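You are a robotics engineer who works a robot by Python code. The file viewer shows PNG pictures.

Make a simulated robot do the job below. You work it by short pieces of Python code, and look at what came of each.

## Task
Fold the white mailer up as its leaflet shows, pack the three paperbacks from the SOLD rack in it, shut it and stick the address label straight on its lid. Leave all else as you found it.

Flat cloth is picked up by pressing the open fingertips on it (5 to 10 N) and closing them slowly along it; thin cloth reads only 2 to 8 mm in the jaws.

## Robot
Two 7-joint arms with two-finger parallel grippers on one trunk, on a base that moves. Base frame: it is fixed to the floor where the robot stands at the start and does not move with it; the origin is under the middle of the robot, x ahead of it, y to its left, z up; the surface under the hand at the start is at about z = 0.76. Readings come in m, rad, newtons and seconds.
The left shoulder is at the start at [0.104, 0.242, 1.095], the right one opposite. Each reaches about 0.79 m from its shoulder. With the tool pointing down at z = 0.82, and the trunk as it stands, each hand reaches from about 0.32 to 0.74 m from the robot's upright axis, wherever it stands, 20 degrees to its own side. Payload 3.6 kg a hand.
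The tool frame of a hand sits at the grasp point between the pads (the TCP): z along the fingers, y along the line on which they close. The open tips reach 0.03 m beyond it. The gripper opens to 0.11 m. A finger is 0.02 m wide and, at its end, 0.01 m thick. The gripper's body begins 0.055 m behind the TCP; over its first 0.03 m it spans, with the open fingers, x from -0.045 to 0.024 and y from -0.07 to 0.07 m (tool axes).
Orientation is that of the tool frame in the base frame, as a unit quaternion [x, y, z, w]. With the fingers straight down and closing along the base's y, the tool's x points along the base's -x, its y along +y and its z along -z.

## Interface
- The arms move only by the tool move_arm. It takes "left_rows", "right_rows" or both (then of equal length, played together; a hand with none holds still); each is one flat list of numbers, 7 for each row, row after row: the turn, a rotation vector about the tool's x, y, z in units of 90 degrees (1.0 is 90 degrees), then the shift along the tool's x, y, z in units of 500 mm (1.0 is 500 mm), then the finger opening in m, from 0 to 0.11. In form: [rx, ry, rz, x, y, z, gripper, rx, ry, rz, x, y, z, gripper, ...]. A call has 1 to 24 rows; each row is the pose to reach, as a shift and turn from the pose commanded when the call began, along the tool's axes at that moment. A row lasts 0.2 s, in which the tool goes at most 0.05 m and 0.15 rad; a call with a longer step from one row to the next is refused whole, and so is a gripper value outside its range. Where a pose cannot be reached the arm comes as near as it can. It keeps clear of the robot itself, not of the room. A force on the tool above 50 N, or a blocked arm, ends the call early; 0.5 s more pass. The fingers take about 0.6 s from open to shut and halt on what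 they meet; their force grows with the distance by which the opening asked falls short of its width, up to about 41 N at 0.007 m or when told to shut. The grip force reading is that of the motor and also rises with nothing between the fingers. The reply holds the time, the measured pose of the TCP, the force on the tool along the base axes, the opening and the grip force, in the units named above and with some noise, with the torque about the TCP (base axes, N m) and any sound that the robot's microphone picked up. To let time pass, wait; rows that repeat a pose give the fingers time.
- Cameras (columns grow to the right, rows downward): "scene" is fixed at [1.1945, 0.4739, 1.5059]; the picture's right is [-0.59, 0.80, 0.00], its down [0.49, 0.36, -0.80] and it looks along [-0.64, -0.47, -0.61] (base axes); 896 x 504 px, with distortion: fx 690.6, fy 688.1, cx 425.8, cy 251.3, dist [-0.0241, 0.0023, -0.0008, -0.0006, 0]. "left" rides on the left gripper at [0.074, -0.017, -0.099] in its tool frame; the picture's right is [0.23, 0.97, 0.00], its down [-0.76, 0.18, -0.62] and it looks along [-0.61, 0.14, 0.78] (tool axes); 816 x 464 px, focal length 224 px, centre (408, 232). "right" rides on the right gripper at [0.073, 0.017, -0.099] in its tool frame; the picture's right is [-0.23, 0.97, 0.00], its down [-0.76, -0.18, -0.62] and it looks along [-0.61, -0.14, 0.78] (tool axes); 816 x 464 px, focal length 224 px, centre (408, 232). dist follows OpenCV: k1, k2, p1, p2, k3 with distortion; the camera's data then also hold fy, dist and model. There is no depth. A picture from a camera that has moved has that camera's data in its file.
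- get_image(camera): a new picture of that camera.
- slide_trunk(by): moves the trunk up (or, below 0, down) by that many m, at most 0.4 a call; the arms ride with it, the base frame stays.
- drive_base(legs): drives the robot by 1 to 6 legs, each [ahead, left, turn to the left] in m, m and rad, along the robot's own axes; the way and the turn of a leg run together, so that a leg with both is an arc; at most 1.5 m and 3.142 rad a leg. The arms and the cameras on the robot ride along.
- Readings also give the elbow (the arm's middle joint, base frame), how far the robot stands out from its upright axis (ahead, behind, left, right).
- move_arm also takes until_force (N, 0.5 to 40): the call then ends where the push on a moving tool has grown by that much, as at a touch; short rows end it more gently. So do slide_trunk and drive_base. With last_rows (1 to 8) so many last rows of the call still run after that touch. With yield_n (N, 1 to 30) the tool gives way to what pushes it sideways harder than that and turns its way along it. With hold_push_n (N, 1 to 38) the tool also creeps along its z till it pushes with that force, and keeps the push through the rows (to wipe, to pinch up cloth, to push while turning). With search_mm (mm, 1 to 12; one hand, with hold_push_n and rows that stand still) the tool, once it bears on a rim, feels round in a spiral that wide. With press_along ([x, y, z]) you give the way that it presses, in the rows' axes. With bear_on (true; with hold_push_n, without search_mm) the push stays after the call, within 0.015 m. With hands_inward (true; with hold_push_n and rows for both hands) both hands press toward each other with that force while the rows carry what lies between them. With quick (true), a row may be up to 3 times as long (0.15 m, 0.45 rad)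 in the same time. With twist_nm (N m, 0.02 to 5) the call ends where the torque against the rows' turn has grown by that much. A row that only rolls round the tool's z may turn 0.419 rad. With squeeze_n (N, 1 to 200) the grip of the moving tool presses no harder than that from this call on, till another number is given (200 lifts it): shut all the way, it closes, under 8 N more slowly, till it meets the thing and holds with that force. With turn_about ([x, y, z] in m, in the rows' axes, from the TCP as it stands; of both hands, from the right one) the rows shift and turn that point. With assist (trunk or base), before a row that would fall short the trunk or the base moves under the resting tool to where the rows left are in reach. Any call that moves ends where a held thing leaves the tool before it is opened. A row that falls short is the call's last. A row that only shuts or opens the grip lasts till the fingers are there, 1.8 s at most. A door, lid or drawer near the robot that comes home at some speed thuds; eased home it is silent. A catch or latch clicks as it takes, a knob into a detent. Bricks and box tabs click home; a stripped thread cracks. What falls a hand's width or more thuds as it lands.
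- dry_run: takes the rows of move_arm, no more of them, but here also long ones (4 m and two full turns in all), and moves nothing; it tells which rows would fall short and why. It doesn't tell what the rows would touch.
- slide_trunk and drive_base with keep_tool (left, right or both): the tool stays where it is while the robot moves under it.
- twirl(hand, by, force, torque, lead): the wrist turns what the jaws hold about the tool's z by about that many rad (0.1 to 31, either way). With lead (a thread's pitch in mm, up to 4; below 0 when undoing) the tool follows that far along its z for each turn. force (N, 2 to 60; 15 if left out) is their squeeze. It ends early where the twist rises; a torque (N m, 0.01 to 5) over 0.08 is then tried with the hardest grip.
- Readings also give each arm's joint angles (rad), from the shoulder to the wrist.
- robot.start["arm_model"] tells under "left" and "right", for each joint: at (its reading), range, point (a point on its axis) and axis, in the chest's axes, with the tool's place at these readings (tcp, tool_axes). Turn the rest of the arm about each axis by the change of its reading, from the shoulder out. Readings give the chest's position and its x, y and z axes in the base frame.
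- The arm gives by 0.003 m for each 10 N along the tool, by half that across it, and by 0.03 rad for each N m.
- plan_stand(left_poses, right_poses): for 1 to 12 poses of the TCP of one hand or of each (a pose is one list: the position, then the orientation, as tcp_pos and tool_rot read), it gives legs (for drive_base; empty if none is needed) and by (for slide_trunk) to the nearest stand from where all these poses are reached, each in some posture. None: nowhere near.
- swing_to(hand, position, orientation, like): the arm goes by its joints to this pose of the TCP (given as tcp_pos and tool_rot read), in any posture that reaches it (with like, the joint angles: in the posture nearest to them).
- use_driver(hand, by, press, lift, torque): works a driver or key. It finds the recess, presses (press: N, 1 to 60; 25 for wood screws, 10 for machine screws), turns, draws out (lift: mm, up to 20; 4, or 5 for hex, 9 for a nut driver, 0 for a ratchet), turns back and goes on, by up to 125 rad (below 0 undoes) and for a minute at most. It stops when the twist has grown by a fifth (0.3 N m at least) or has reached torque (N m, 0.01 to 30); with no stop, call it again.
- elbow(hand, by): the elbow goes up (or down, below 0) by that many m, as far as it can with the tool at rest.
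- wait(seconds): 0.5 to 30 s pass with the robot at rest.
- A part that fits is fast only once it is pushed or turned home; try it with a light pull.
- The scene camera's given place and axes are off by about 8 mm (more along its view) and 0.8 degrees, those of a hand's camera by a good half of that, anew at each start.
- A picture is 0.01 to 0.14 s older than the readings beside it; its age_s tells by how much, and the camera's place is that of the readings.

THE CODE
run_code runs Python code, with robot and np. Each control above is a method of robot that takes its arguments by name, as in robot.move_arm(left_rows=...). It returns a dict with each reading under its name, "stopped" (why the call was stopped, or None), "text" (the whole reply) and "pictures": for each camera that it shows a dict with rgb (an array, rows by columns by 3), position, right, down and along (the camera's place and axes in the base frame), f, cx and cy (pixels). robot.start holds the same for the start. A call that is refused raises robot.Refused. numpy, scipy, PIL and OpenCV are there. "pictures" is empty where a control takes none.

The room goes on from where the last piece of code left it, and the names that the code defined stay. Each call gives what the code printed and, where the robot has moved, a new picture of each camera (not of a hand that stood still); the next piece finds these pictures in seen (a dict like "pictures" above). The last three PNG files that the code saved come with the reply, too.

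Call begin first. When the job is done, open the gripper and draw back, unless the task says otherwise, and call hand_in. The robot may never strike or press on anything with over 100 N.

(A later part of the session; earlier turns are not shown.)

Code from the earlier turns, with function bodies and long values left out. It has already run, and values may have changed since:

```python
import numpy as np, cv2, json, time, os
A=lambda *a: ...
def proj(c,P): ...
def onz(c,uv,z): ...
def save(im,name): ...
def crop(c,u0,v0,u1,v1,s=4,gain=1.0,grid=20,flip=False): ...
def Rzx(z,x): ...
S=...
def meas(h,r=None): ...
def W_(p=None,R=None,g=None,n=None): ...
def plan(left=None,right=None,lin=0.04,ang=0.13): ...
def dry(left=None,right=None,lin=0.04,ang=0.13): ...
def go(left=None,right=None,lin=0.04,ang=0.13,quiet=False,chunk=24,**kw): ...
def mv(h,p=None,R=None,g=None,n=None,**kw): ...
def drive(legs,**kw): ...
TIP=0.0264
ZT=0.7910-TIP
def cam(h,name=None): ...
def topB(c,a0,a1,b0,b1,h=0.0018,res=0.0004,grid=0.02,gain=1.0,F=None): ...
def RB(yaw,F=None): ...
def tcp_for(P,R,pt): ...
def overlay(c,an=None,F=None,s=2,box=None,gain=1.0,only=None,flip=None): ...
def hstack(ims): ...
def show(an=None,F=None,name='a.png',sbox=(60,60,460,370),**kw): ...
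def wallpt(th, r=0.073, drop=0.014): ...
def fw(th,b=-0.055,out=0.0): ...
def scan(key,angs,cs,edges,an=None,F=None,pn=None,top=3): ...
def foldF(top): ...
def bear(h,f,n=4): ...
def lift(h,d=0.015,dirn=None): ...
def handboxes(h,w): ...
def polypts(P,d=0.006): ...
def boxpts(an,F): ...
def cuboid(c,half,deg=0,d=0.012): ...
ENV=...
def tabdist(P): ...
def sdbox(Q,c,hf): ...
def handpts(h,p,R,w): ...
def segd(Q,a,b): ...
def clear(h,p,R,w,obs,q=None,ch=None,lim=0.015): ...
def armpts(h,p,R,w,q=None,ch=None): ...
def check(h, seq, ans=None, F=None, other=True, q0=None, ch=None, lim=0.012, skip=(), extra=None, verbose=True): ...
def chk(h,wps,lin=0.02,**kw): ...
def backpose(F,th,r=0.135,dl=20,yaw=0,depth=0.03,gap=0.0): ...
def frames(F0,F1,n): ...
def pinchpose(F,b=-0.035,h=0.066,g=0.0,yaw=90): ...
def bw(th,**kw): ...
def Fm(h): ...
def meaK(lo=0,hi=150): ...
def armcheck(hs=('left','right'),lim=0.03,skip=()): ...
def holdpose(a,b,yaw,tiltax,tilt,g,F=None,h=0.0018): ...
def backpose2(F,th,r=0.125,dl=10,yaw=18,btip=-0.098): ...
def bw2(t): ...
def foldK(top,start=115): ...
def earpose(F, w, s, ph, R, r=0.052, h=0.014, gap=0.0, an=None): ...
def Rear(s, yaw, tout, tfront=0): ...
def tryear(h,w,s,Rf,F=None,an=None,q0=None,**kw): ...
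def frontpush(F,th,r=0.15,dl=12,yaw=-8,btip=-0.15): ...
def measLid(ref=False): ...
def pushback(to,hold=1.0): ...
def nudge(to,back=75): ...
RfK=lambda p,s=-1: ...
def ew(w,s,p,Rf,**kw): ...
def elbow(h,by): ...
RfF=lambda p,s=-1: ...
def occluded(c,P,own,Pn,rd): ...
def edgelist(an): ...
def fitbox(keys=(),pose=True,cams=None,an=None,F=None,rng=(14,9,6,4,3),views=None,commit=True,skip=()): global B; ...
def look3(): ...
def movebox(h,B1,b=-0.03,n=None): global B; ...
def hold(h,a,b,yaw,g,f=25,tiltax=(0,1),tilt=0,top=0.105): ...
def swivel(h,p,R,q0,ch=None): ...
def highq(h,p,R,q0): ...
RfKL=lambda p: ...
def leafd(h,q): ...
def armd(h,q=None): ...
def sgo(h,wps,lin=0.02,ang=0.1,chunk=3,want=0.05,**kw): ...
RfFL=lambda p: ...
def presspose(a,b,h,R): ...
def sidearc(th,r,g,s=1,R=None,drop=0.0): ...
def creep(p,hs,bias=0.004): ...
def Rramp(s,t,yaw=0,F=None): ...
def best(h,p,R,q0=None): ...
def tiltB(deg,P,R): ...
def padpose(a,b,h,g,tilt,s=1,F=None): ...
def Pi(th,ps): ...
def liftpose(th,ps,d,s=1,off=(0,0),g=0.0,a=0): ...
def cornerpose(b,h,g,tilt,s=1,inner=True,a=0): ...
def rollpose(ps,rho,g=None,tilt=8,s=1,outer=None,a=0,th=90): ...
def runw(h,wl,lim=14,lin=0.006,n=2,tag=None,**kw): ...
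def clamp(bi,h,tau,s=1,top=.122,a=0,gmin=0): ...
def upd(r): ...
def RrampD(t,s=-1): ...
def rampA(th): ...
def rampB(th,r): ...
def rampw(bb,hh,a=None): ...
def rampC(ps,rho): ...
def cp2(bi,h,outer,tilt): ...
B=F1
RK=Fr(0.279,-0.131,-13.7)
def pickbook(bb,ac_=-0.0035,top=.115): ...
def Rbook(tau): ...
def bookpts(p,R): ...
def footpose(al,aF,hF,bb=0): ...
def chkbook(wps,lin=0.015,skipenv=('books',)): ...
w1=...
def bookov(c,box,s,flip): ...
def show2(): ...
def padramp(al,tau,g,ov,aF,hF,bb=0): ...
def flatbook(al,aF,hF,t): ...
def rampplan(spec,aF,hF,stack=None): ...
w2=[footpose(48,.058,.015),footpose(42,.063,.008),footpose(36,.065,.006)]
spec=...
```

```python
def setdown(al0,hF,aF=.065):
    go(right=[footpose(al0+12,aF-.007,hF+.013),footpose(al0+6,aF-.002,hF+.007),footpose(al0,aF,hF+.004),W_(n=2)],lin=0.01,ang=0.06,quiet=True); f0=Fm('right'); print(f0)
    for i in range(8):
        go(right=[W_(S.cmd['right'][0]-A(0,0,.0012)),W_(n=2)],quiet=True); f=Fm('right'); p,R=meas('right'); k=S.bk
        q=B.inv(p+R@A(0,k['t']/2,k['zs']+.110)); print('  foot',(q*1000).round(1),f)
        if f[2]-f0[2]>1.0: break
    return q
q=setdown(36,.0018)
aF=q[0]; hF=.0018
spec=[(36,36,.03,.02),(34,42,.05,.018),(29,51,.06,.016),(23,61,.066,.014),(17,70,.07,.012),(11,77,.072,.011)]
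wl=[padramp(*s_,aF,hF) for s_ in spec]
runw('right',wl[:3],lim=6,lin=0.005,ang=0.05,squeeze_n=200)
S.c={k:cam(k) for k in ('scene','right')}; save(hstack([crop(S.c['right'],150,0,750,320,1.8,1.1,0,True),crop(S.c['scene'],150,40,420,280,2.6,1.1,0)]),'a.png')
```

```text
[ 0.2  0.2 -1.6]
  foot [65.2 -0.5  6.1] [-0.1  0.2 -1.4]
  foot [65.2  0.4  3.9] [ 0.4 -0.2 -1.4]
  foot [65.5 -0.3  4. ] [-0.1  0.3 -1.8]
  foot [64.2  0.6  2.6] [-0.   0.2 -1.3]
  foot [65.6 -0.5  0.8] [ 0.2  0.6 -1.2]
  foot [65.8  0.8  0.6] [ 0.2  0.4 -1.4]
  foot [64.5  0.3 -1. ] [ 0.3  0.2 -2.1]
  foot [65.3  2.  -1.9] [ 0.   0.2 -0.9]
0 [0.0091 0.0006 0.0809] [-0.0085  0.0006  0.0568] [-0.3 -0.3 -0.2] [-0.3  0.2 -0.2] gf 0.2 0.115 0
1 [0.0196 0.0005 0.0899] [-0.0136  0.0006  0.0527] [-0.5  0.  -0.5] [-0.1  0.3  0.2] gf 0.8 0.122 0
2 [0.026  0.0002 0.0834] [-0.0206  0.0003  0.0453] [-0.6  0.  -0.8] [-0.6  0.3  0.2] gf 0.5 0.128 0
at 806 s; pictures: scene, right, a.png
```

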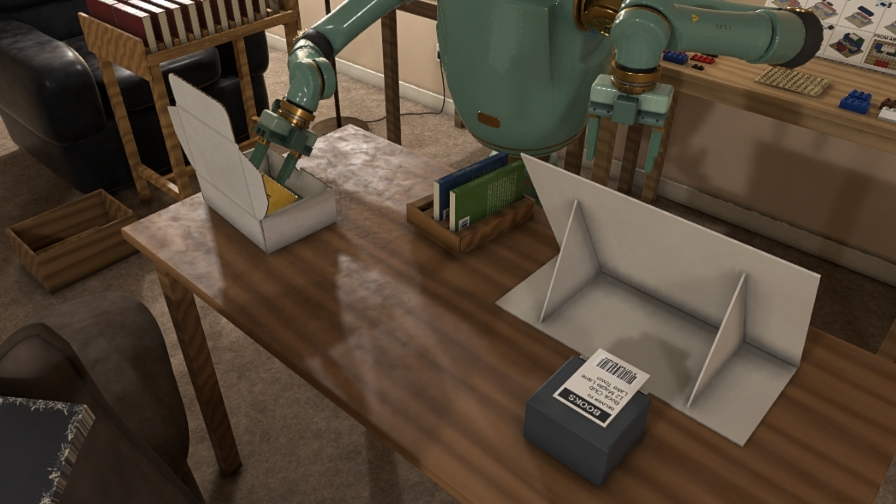

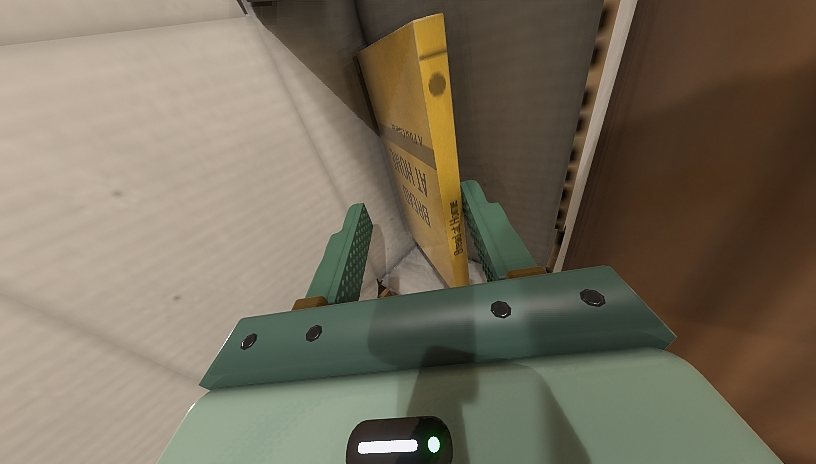

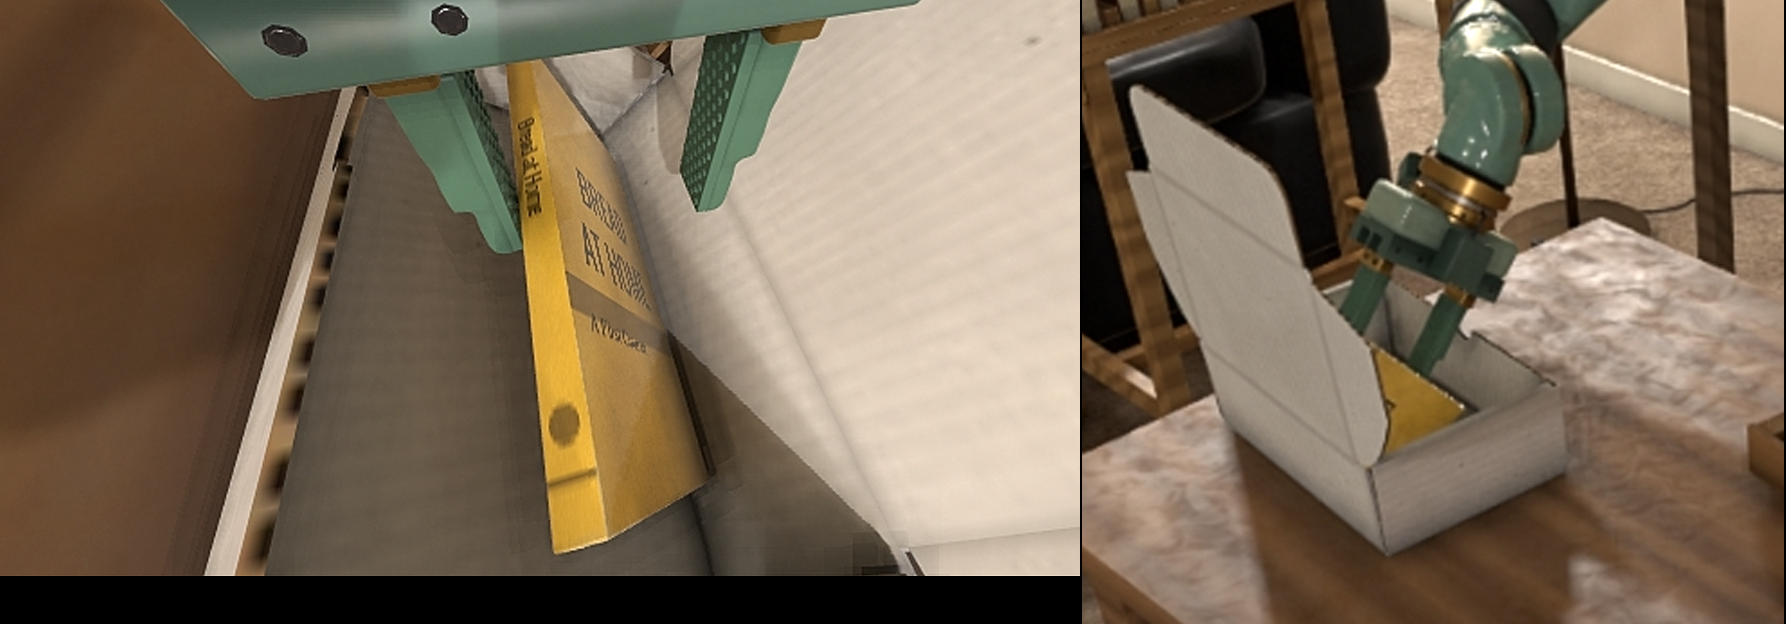

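```python
S.c={k:cam(k) for k in ('scene','right')}; S.crd=S.r; fitbox(('F','K'),rng=(6,4,3))
wl=[padramp(*s_,aF+.001,hF) for s_ in spec]
runw('right',wl[3:],lim=6,lin=0.005,ang=0.05)
c0=cam('right')
p,R=S.cmd['right']; go(right=[W_(p-R[:,2]*0.025),W_(p-R[:,2]*0.10)],lin=0.008)
mv('right',B.p(-.03,-.02,.16),RB(90),lin=0.02,quiet=True)
S.c={k:cam(k) for k in ('scene','right')}; S.crd=S.r; fitbox(('F','K'),rng=(6,4,3))
save(hstack([crop(c0,150,0,750,320,1.5,1.1,0,True),overlay(S.c['right'],None,None,1.5,(150,0,750,320),1.1)]),'a.png'); print(S.texts)
```

```text
fit (0.4871 -0.4679 -10.8) {'F': 86.9, 'K': 86.8} n 363 med 0.17
0 [0.0288 0.002  0.0669] [-0.0289  0.0021  0.0343] [-0.3 -0.1 -0.9] [0.2 0.1 0.2] gf 0.2 0.133 0
1 [0.0305 0.001  0.0485] [-0.0354  0.0009  0.0243] [0.  0.1 0.3] [-0.4  0.4 -0.1] gf 0.1 0.139 0
2 [ 0.0303 -0.0002  0.0317] [-0.04   -0.0003  0.0153] [-0.1 -0.1 -0.2] [-0.1 -0.3 -0.2] gf 0.1 0.144 0
R p [ 0.4552 -0.4618  0.9096] z [ 0.22 -0.04 -0.97] y [-0.96  0.18 -0.23] F [0.7, -0.6, 0.8] w 0.0722 gf 0.0
fit (0.4882 -0.4697 -10.6) {'F': 88.1, 'K': 86.8} n 534 med 0.31
[(654.8, ['heard: click, click']), (742.0, ['heard: click, click'])]
at 815 s; pictures: scene, right, a.png
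```

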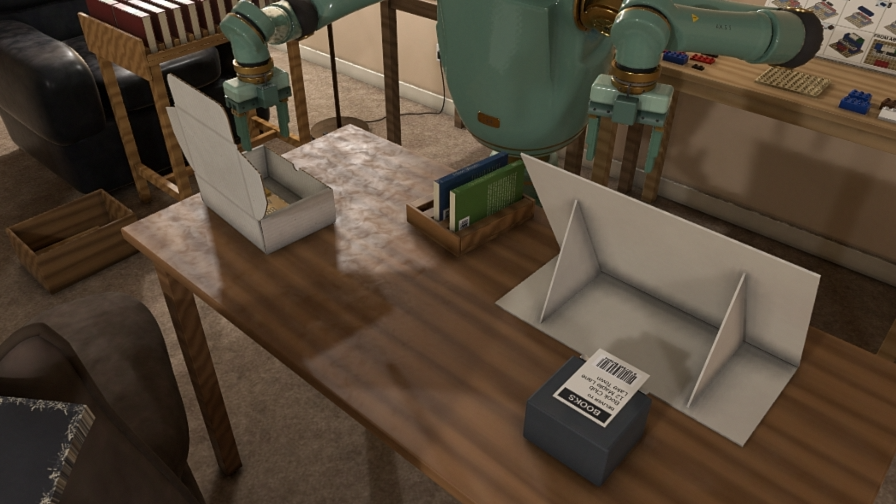

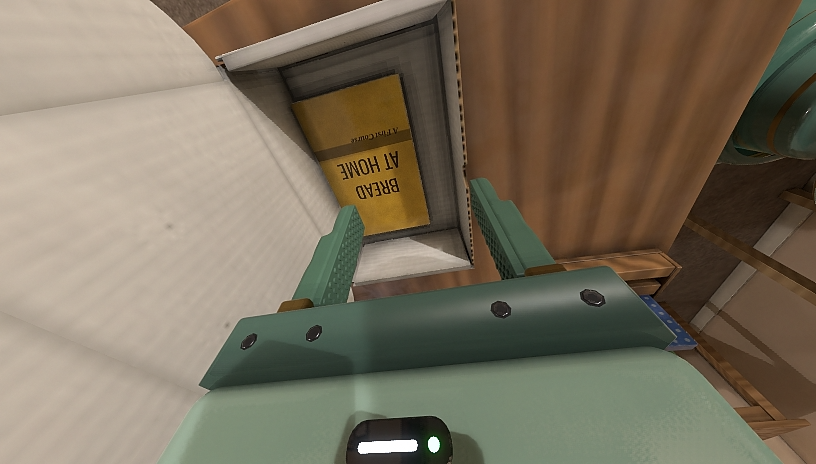

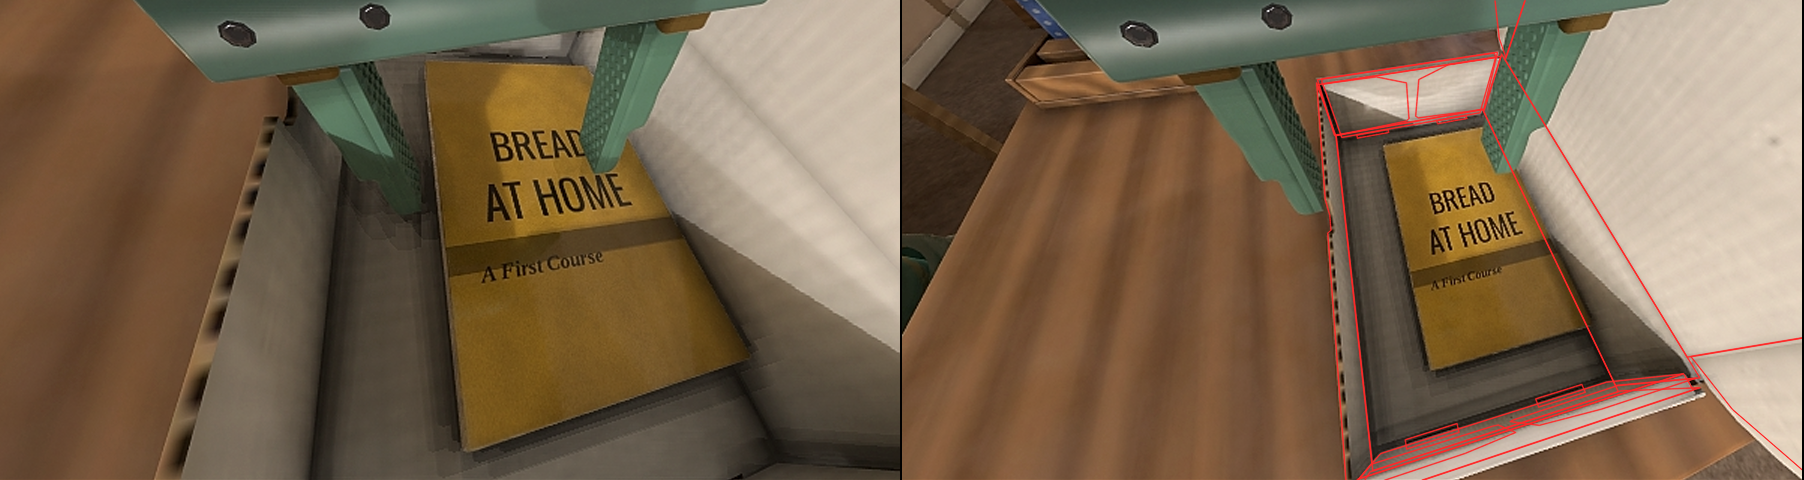

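```python
c_=S.c['right']
for uv in ((292,103),(400,74),(429,224)): print((B.inv(onz(c_,uv,ZT+.0144))*1000).round(1))
def tobook(bb):
    wr=[W_(B.p(-.10,.03,.20),RB(80),0.03),W_(A(.31,-.28,.97),RB(30),0.03),W_(RK.p(-.0035,bb,.19),RB(0,RK),0.03)]
    w_,mm,rs,qs=chk('right',wr); assert w_<.003 and not rs
    sgo('right',wr,lin=0.035,chunk=6,squeeze_n=200)
tobook(0.0)
im=pickbook(0.0); save(im,'a.png')
```

```text
[ 71.3 -84.7  14.4]
[-35.9 -83.3  14.4]
[-32.8  88.2  14.4]
right ik 0.000 margin 0.15 | 
arm clearance 272 251 193
R p [ 0.2756 -0.1292  0.9561] z [ 0. -0. -1.] y [ 0.24  0.97 -0.  ] F [0.4, 0.1, 0.2] w 0.0304 gf 0.0
arm clearance 181 181
R p [ 0.2753 -0.1293  0.9318] z [ 0.  0. -1.] y [0.23 0.97 0.  ] F [-0.5, -0.2, 0.2] w 0.0304 gf 0.1
[ -4.    0.8 167.2]
R p [ 0.2751 -0.1291  0.8837] z [ 0.  0. -1.] y [0.23 0.97 0.  ] F [0.1, -0.2, -0.4] w 0.0304 gf 0.0
[ -4.2   0.9 119.1]
R p [ 0.2747 -0.1296  0.8842] z [ 0. -0. -1.] y [0.23 0.97 0.  ] F [1.3, 0.2, 0.2] w 0.0147 gf 20.7
[ 0.1 -0.  -0.1]
at 826 s; pictures: scene, right, a.png
```

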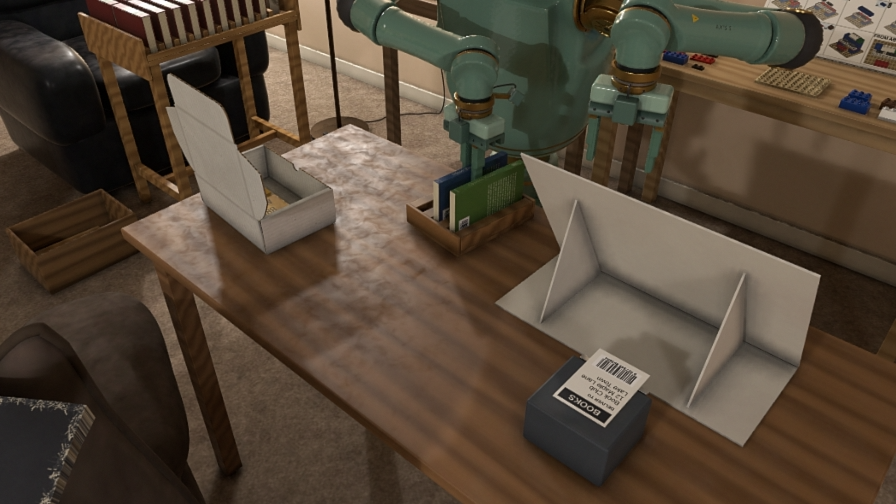

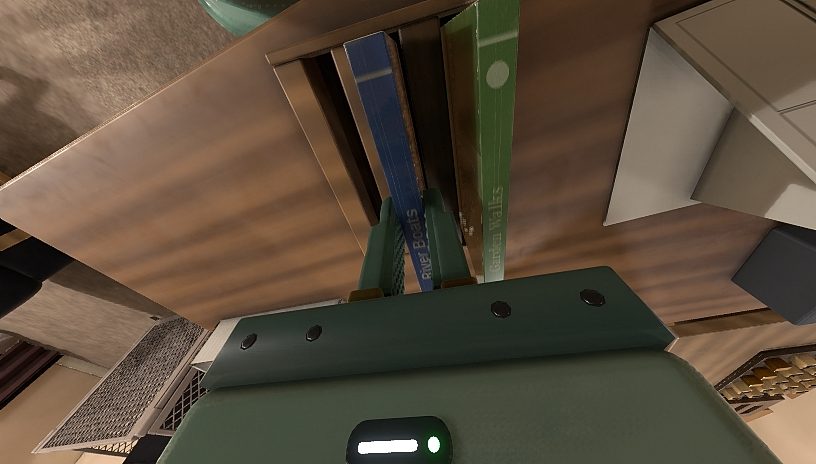

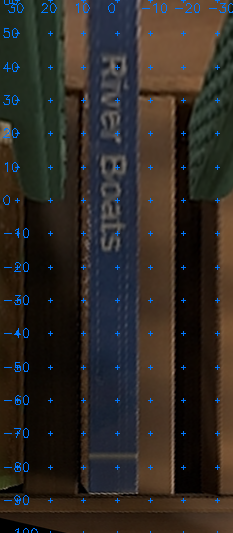

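```python
BW=.1075
def footpose(al,aF,hF,bb=0):
    k=S.bk; R=Rbook(al); return W_(tcp_for(B.p(aF,bb,hF),R,A(0,k['t']/2,k['zs']+BW)),R,0.0)
def padramp(al,tau,g,ov,aF,hF,bb=0):
    t=np.radians(al); R=Rbook(tau)
    return W_(tcp_for(B.p(aF-BW*np.cos(t),bb,hF+BW*np.sin(t)),R,A(0,g/2,TIP-ov)),R,g)
def liftbook():
    S.bk=dict(t=S.r['right_grip_width'],zs=meas('right')[0][2]-ZT-.115)
    go(right=[W_(S.cmd['right'][0]+A(0,0,.02)),W_(n=2)],lin=0.005,quiet=True); print(Fm('right'),S.bk)
    assert abs(Fm('right')[2])<4
    go(right=[W_(S.cmd['right'][0]+A(0,0,.075)),W_(n=2)],lin=0.012,quiet=True); print(Fm('right'))
def carry(hF,al0):
    w1=[W_(A(.30,-.30,.985),RB(30),0.0),W_(B.p(-.13,0,.225),RB(90),0.0),footpose(75,-.03,.10),footpose(65,.01,.085),footpose(55,.04,.04+hF)]
    w2=[footpose(al0+12,.057,hF+.014),footpose(al0+6,.062,hF+.008),footpose(al0,.0645,hF+.004),footpose(al0,.065,hF+.0005)]
    w_,mm,rs,qs=chk('right',w1+w2); chkbook(w1+w2,skipenv=()); assert w_<.003 and all(v[0]>.004 for v in rs.values())
    sgo('right',w1,lin=0.025,chunk=6)
    go(right=w2+[W_(n=2)],lin=0.008,ang=0.06,quiet=True); p,R=meas('right'); k=S.bk
    q=B.inv(p+R@A(0,k['t']/2,k['zs']+BW)); print('foot',(q*1000).round(1),Fm('right')); return q
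liftbook()
ENV['books']=RK.o+cuboid(A(-.0035,.044,.06),A(.086,.008,.055))@RK.R.T
hF=.0144; q=carry(hF,31)
stack=B.o+cuboid(A(.019,0,hF/2),A(.054,.086,hF/2),0,0.004)@B.R.T
spec=[(31,31,.03,.02),(29,38,.048,.018),(25,47,.058,.017),(20,56,.064,.016),(15,64,.068,.015),(10,72,.072,.013)]
wl=rampplan(spec,.0665,hF,stack)
S.c={k:cam(k) for k in ('scene','right')}; S.crd=S.r; show2()
```

```text
[ 0.3  0.3 -1.3] {'t': 0.0147, 'zs': np.float64(0.004599999999999924)}
[ 0.1 -0.1 -1.4]
right ik 0.000 margin 0.22 | 
book: K 3@39, base 13@39 of 40
arm clearance 282 292 272 190 155
R p [ 0.4696 -0.4654  0.9156] z [ 0.57 -0.11 -0.82] y [-0.81  0.14 -0.58] F [-0.2, -0.1, -1.8] w 0.0147 gf 20.6
foot [66.   2.5 14.7] [ 0.2  0.2 -2. ]
(31, 31, 0.03, 0.02) right ik 0.000 margin 0.68 | fin+/F 7@0
(29, 38, 0.048, 0.018) right ik 0.000 margin 0.71 | fin+/F 9@0
(25, 47, 0.058, 0.017) right ik 0.000 margin 0.78 | fin+/F 8@0
(20, 56, 0.064, 0.016) right ik 0.000 margin 0.88 | fin+/F 7@0
(15, 64, 0.068, 0.015) right ik 0.000 margin 0.87 | fin+/F 6@0, tip+/stack 11@0
(10, 72, 0.072, 0.013) right ik 0.000 margin 0.83 | tip+/stack 6@0, fin+/F 8@0, tip-/book 8@0
at 839 s; pictures: scene, right, a.png
```

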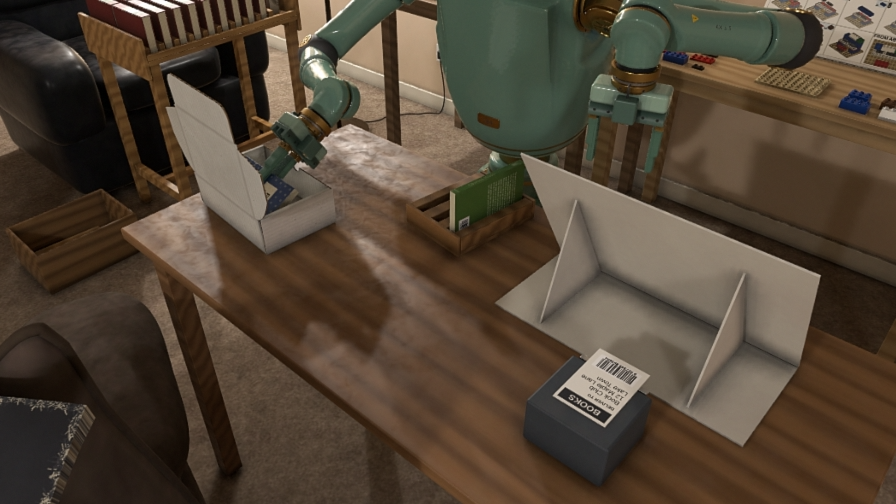

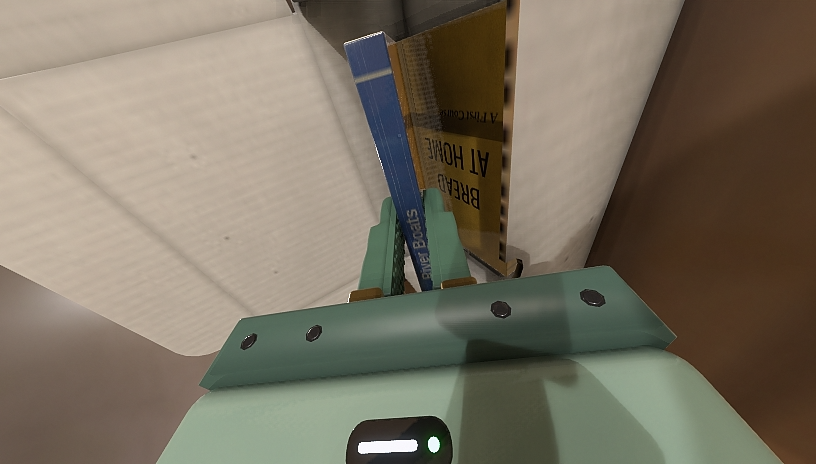

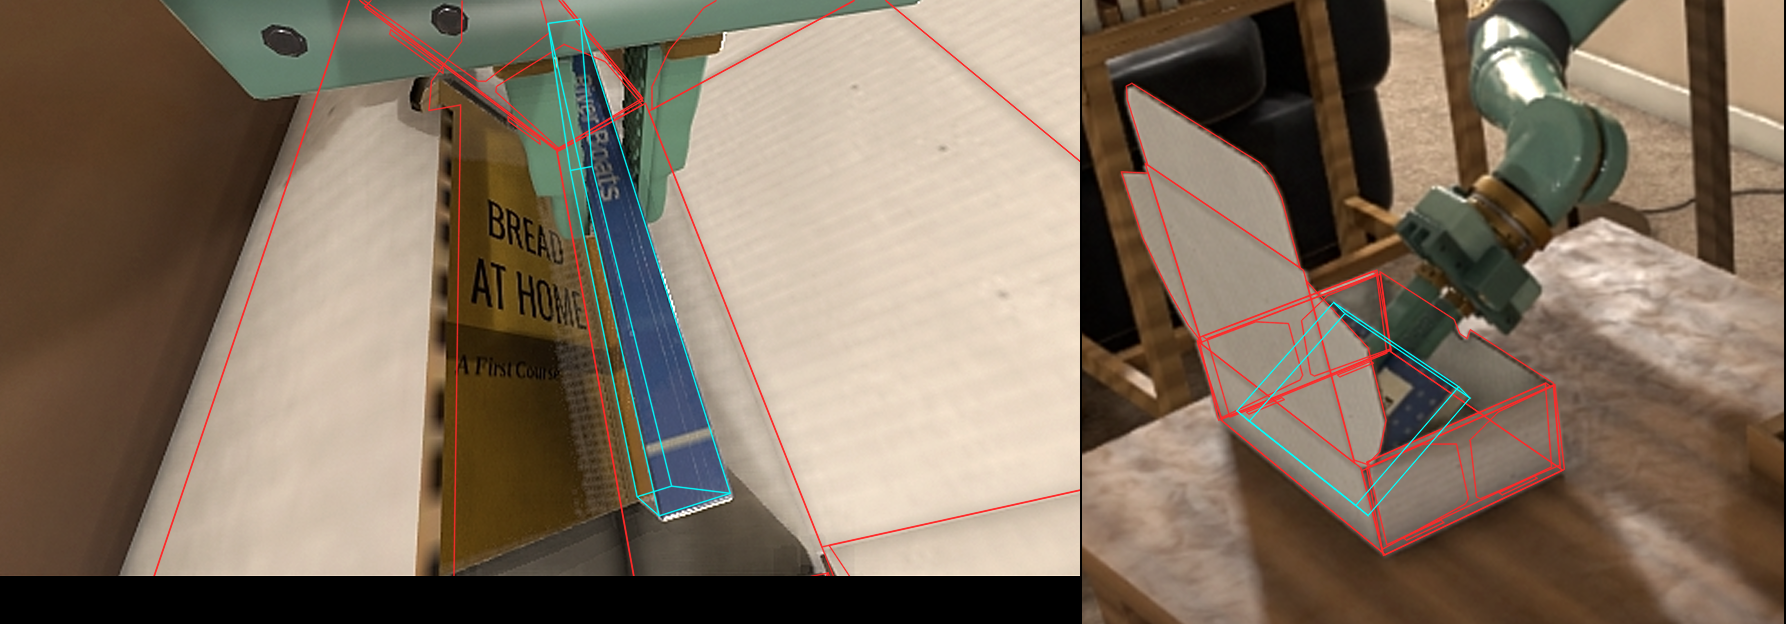

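```python
def laydown(wl):
    ok=runw('right',wl,lim=6,lin=0.005,ang=0.05,squeeze_n=200)
    c0=cam('right')
    if not ok: return c0
    p,R=S.cmd['right']; go(right=[W_(p-R[:,2]*0.025),W_(p-R[:,2]*0.09)],lin=0.008,quiet=True)
    mv('right',B.p(-.03,-.02,.16),RB(90),lin=0.02,quiet=True)
    S.c={k:cam(k) for k in ('scene','right')}; S.crd=S.r; fitbox(('F','K'),rng=(6,4,3))
    save(hstack([crop(c0,150,0,750,320,1.5,1.1,0,True),overlay(S.c['right'],None,None,1.5,(150,0,750,320),1.1)]),'a.png'); print(S.texts)
    return c0
c0=laydown([padramp(*s_,.065,hF) for s_ in spec])
```

```text
0 [0.0051 0.0016 0.0867] [-0.0104  0.0016  0.0611] [-0.1  0.5 -0.8] [ 0.4 -0.3  0.3] gf 0.9 0.107 0
1 [0.014  0.0021 0.0948] [-0.0157  0.0021  0.0569] [-0.5 -0.  -1.1] [-0.3 -0.3  0.4] gf 0.6 0.115 0
2 [0.0196 0.0005 0.0881] [-0.0231  0.0005  0.0485] [-1.  -0.5 -0.5] [ 0.3  0.  -0. ] gf 1.0 0.122 0
3 [0.0243 0.0017 0.075 ] [-0.0289  0.0017  0.0395] [-0.9  0.2 -0.8] [-0.1  0.1  0.4] gf 0.4 0.126 0
4 [0.0294 0.0011 0.0602] [-0.0315  0.0012  0.0303] [-0.1 -0.  -0.2] [-0.1  0.   0.1] gf 0.1 0.131 0
5 [0.0317 0.0022 0.0433] [-0.0367  0.0022  0.0211] [-0.   0.1 -0.1] [ 0.1 -0.   0. ] gf 0.0 0.137 0
fit (0.4906 -0.4696 -10.7) {'F': 88.5, 'K': 86.8} n 531 med 0.30
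[(654.8, ['heard: click, click']), (742.0, ['heard: click, click'])]
at 852 s; pictures: scene, right, a.png
```

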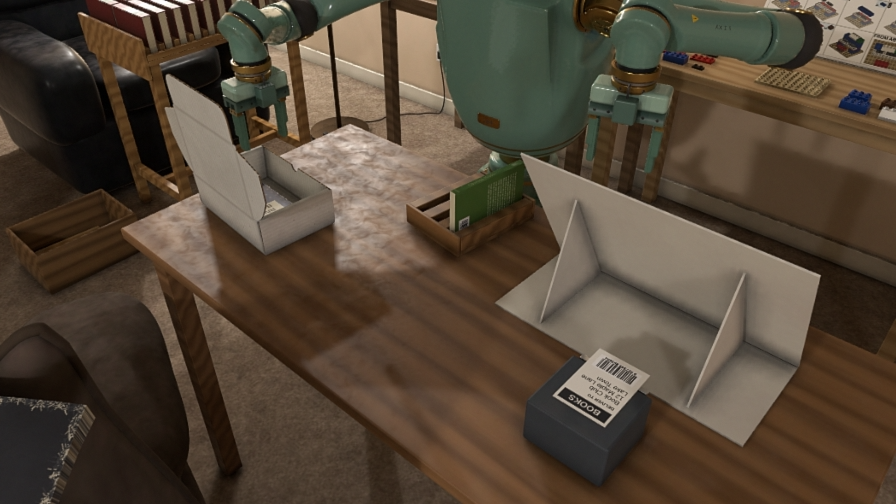

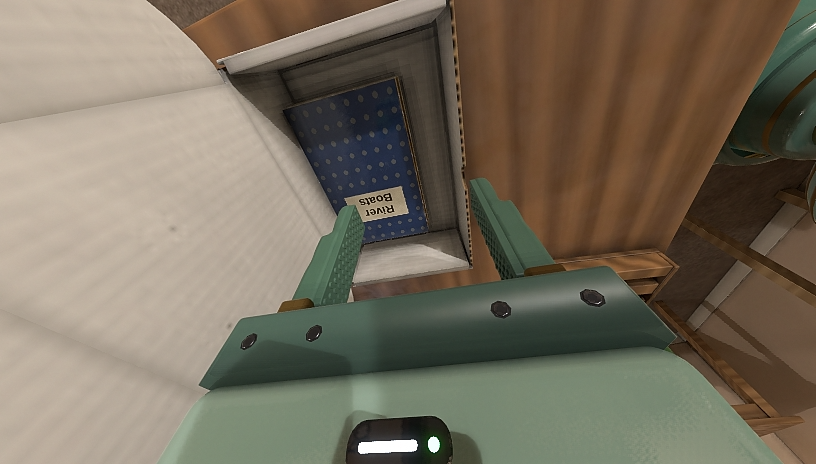

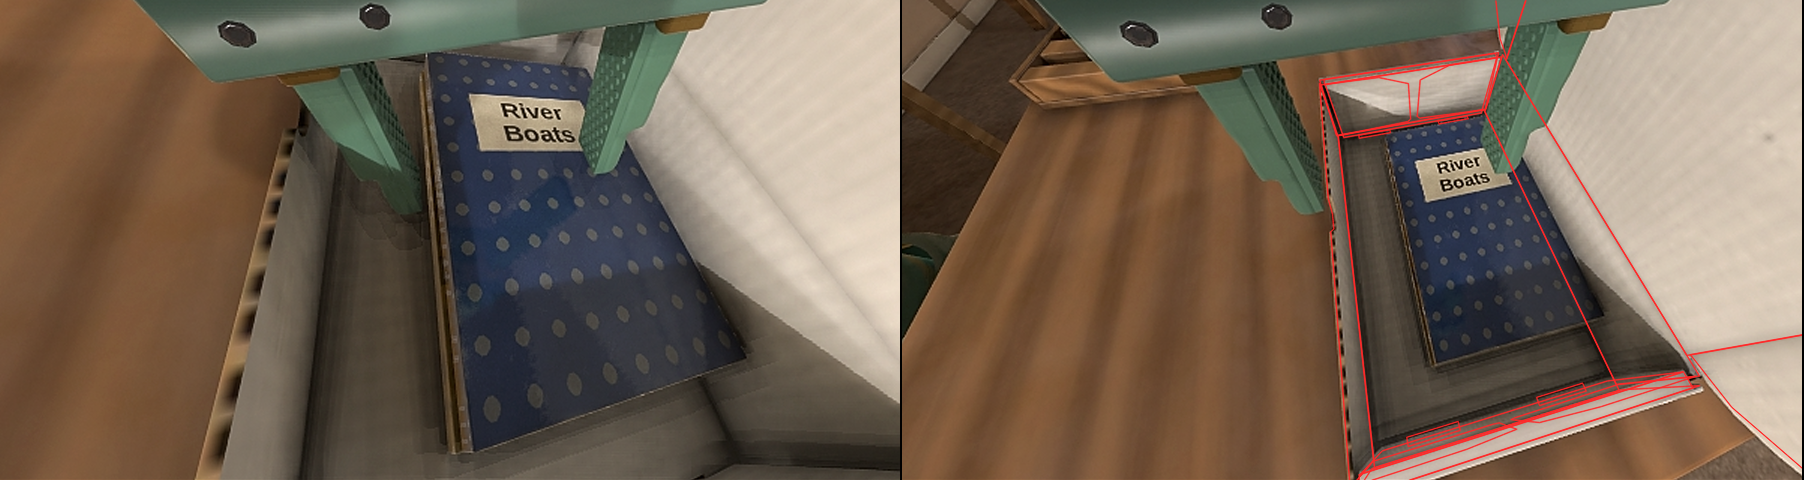

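```python
tobook(0.0438)
im=pickbook(0.0438); save(im,'a.png')
if not S.bad and 0.010<S.r['right_grip_width']<0.018:
    liftbook(); ENV['books']=ENV['rack']
    hF=.0018+.0126+.0147; q=carry(hF,26.5)
    stack=B.o+cuboid(A(.02,0,hF/2),A(.054,.086,hF/2),0,0.004)@B.R.T
    spec=[(26.5,26.5,.03,.02),(25,34,.046,.018),(21,44,.056,.017),(17,53,.062,.016),(13,61,.066,.015),(9.5,68,.07,.013)]
    wl=rampplan(spec,.0655,hF,stack)
    S.c={k:cam(k) for k in ('scene','right')}; S.crd=S.r; show2()
```

```text
right ik 0.005 margin 0.02 | 
Traceback (most recent call last):
  File "code140", line 1, in <module>
    tobook(0.0438)
    ~~~~~~^^^^^^^^
  File "code137", line 5, in tobook
    w_,mm,rs,qs=chk('right',wr); assert w_<.003 and not rs
                                        ^^^^^^^^^^^^^^^^^^
AssertionError
at 852 s; pictures: none, as the robot has not moved
```

```python
mv('right',B.p(-.10,.0,.20),RB(80),0.03,lin=0.03,quiet=True)
drive([[0,0.06,0]])
wr=[W_(A(.31,-.26,.97),RB(30),0.03),W_(RK.p(-.0035,.0438,.19),RB(0,RK),0.03),W_(RK.p(-.0035,.0438,.119)),W_(RK.p(-.0035,.0438,.22))]
w_,mm,rs,qs=chk('right',wr,skip=('books',)); print(qs[-1].round(2)); dry(right=wr); armcheck()
```

```text
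L p [0.275  0.2021 1.0002] z [-0. -0. -1.] y [-0.2   0.98 -0.  ] F [0.2, -0.7, -0.5] w 0.0802 gf 0.0
R p [ 0.3967 -0.3897  0.966 ] z [ 0.  0. -1.] y [-0.93  0.35 -0.  ] F [0.8, 0.1, 0.4] w 0.03 gf 0.1
left [2.618, 1.531, -2.159, 2.108, 2.501, -2.196, 1.637] elbow [0.0346, 0.3524, 1.1298]
right [1.618, 0.538, -1.194, 1.588, 2.307, -2.365, 0.604] elbow [0.2042, -0.5944, 1.0784]
base [-0.1393, -0.1857, -0.071] chest [-0.0639, -0.1953, 1.119] travel [-0.232, 0.531] out [0.612, 0.302, 0.617, 0.454]
right ik 0.000 margin 0.21 | 
[ 2.02 -0.19 -1.62  1.39  2.39 -1.84  2.32]
dry: every row is in reach
  left [ 2.62  1.53 -2.16  2.11  2.5  -2.2   1.64] 
  right [ 1.62  0.54 -1.19  1.59  2.31 -2.37  0.6 ]
at 854 s; pictures: scene, right, left
```

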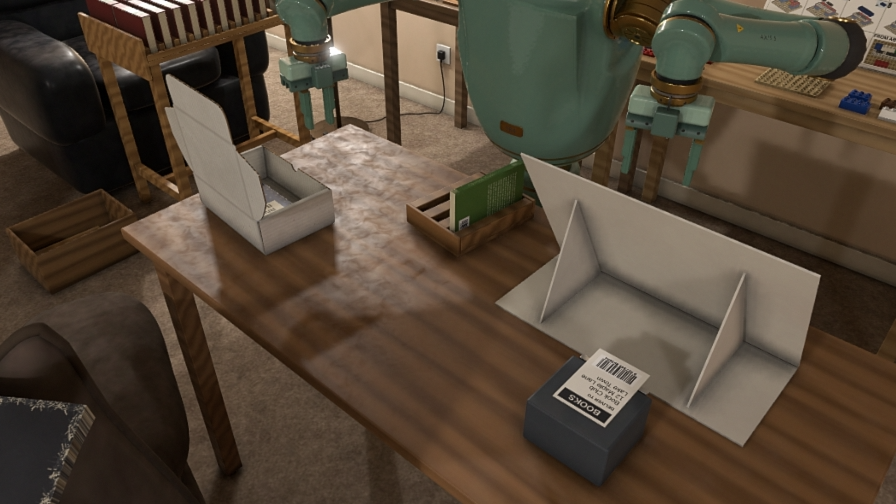

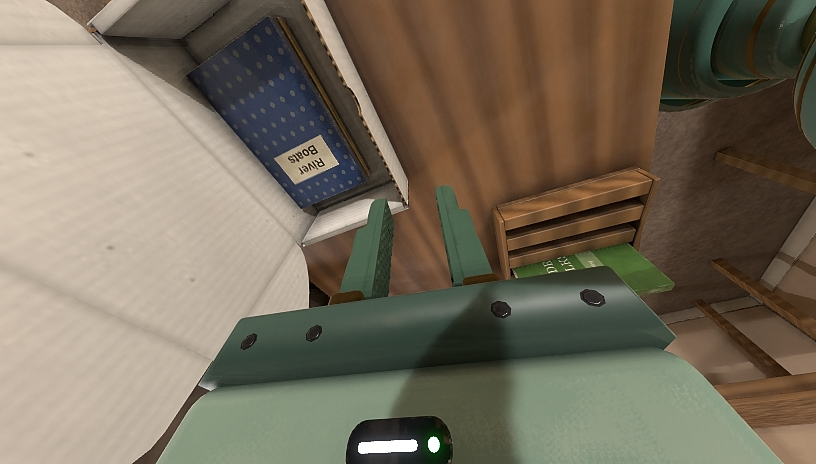

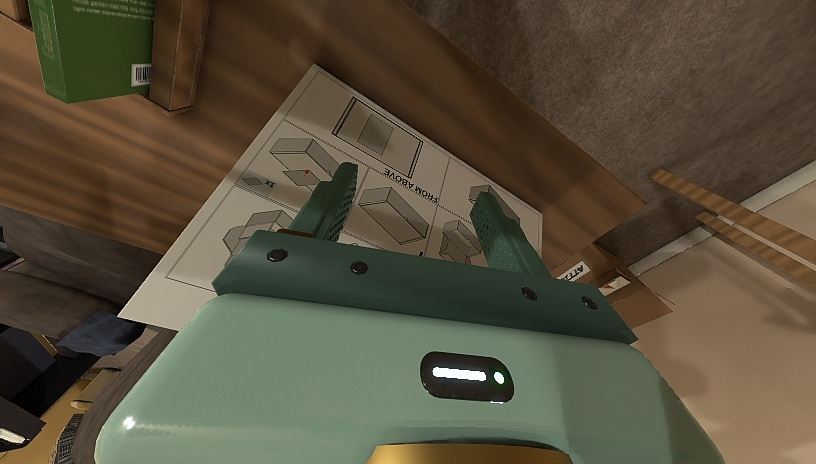

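```python
sgo('right',wr[:2],lin=0.035,chunk=6,squeeze_n=200)
im=pickbook(0.0438); save(im,'b.png')
if not S.bad and 0.010<S.r['right_grip_width']<0.018:
    liftbook(); ENV['books']=ENV['rack']
    hF=.0018+.0126+.0147; q=carry(hF,26.5)
    stack=B.o+cuboid(A(.02,0,hF/2),A(.054,.086,hF/2),0,0.004)@B.R.T
    spec=[(26.5,26.5,.03,.02),(25,34,.046,.018),(21,44,.056,.017),(17,53,.062,.016),(13,61,.066,.015),(9.5,68,.07,.013)]
    wl=rampplan(spec,.0655,hF,stack)
    S.c={k:cam(k) for k in ('scene','right')}; S.crd=S.r; show2()
```

```text
arm clearance 279 214 157
R p [ 0.2881 -0.0854  0.9547] z [-0. -0. -1.] y [ 0.24  0.97 -0.  ] F [-0.8, -0.1, -0.3] w 0.03 gf 0.1
arm clearance 147 147
R p [ 0.2864 -0.0874  0.9312] z [-0. -0. -1.] y [ 0.24  0.97 -0.  ] F [0.4, 1.1, -0.8] w 0.03 gf 0.0
[ -3.1  44.1 166.6]
R p [ 0.2877 -0.0869  0.883 ] z [-0. -0. -1.] y [ 0.24  0.97 -0.  ] F [-0.4, 0.8, -0.7] w 0.03 gf 0.1
[ -2.   44.9 118.4]
R p [ 0.2876 -0.0861  0.8823] z [-0. -0. -1.] y [ 0.24  0.97 -0.  ] F [-0.3, 0.3, -0.3] w 0.0133 gf 19.7
[ 0. -0.  0.]
[-0.1  0.1 -1.7] {'t': 0.0133, 'zs': np.float64(0.002699999999999911)}
[ 0.1 -0.1 -1.2]
right ik 0.000 margin 0.28 | 
book: K 5@43 of 44
arm clearance 272 297 270 222 156
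R p [ 0.4734 -0.4666  0.928 ] z [ 0.56 -0.11 -0.82] y [-0.81  0.15 -0.57] F [0.1, 0.1, -1.7] w 0.0133 gf 19.6
foot [64.6 -0.9 30.4] [ 0.4  0.1 -1.7]
(26.5, 26.5, 0.03, 0.02) right ik 0.000 margin 0.61 | fin+/F 7@0
(25, 34, 0.046, 0.018) right ik 0.000 margin 0.63 | fin+/F 9@0
(21, 44, 0.056, 0.017) right ik 0.000 margin 0.70 | fin+/F 8@0
(17, 53, 0.062, 0.016) right ik 0.000 margin 0.80 | fin+/F 7@0
(13, 61, 0.066, 0.015) right ik 0.000 margin 0.91 | fin+/F 7@0, tip+/stack 9@0
(9.5, 68, 0.07, 0.013) right ik 0.000 margin 0.97 | tip+/stack 6@0, fin+/F 8@0
at 879 s; pictures: scene, right, b.png, a.png
```

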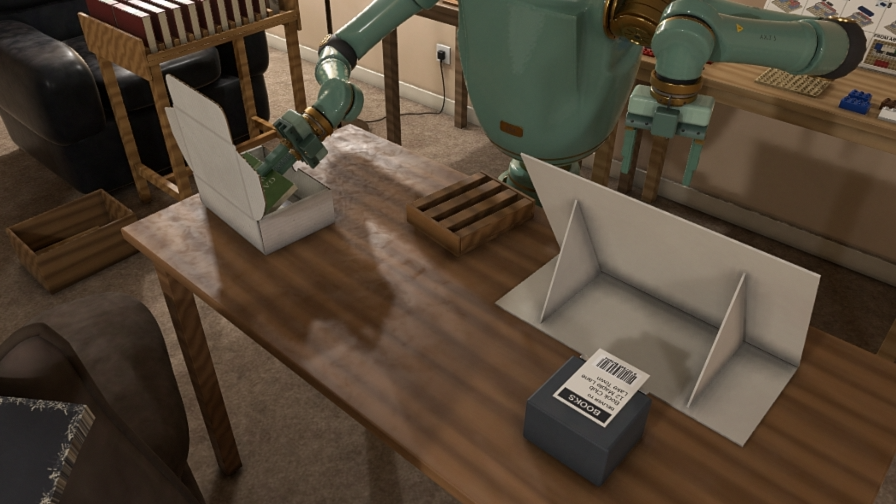

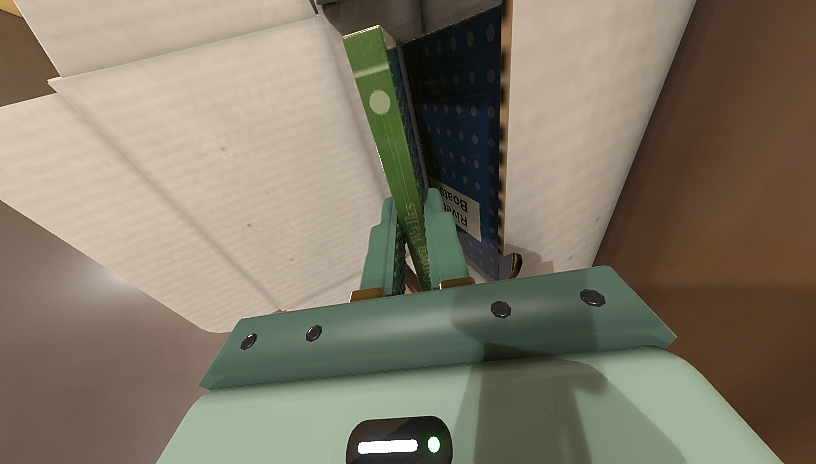

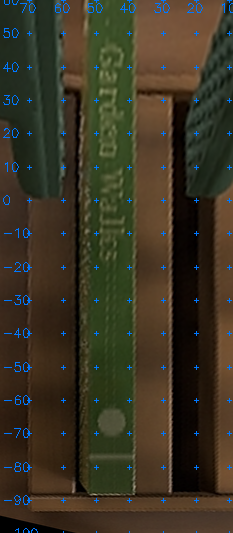

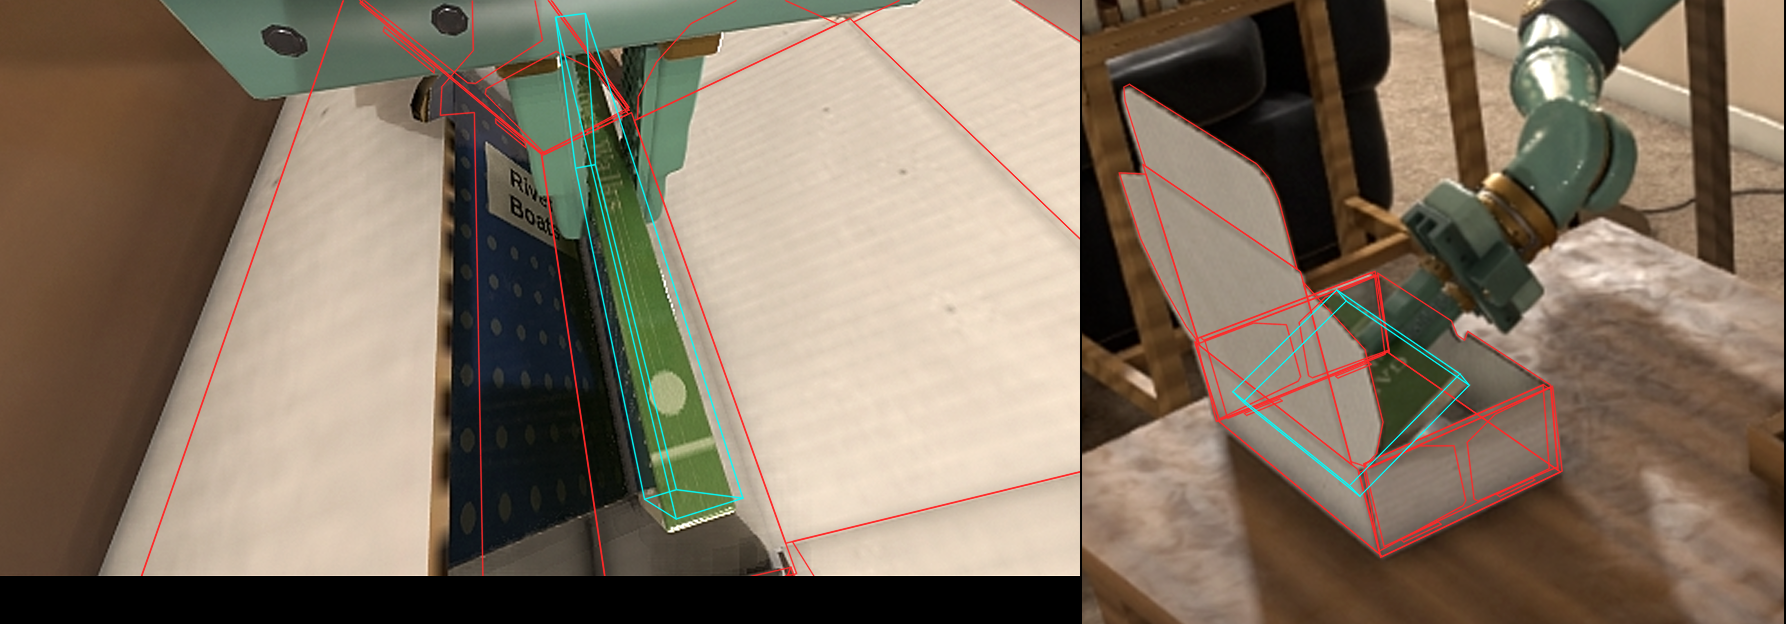

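```python
c0=laydown([padramp(*s_,.0635,hF) for s_ in spec])
c_=S.c['right']; save(topB(c_,-.09,.09,-.13,.13,.0424,0.0004,0.02),'b.png')
```

```text
0 [-0.0014 -0.0014  0.0957] [-0.0149 -0.0014  0.069 ] [-0.1  0.2 -0.9] [-0.   0.2  0.1] gf 0.0 0.100 0
1 [ 0.0048 -0.0008  0.104 ] [-0.0208 -0.0008  0.0661] [-0.2  0.1 -1.1] [ 0.2  0.2 -0.1] gf 0.5 0.108 0
2 [ 0.0146 -0.0012  0.098 ] [-0.0245 -0.0012  0.0576] [-0.4 -0.2 -0.4] [-0.4 -0.1  0.1] gf 1.1 0.115 0
3 [ 0.0204 -0.0005  0.0857] [-0.0292 -0.0003  0.0486] [-0.9 -0.1 -0.5] [-0.4  0.4  0.6] gf 0.2 0.122 0
4 [0.0233 0.0002 0.0734] [-0.0349  0.0002  0.0414] [-0.2  0.3  0. ] [-0.   0.  -0.4] gf 0.1 0.129 0
5 [0.0274 0.0002 0.0628] [-0.0375  0.0002  0.0364] [ 0.3  0.3 -0.6] [0.4 0.1 0.1] gf 0.1 0.135 0
fit (0.4906 -0.4698 -10.5) {'F': 88.9, 'K': 86.6} n 501 med 0.29
[(654.8, ['heard: click, click']), (742.0, ['heard: click, click'])]
at 890 s; pictures: scene, right, a.png, b.png
```

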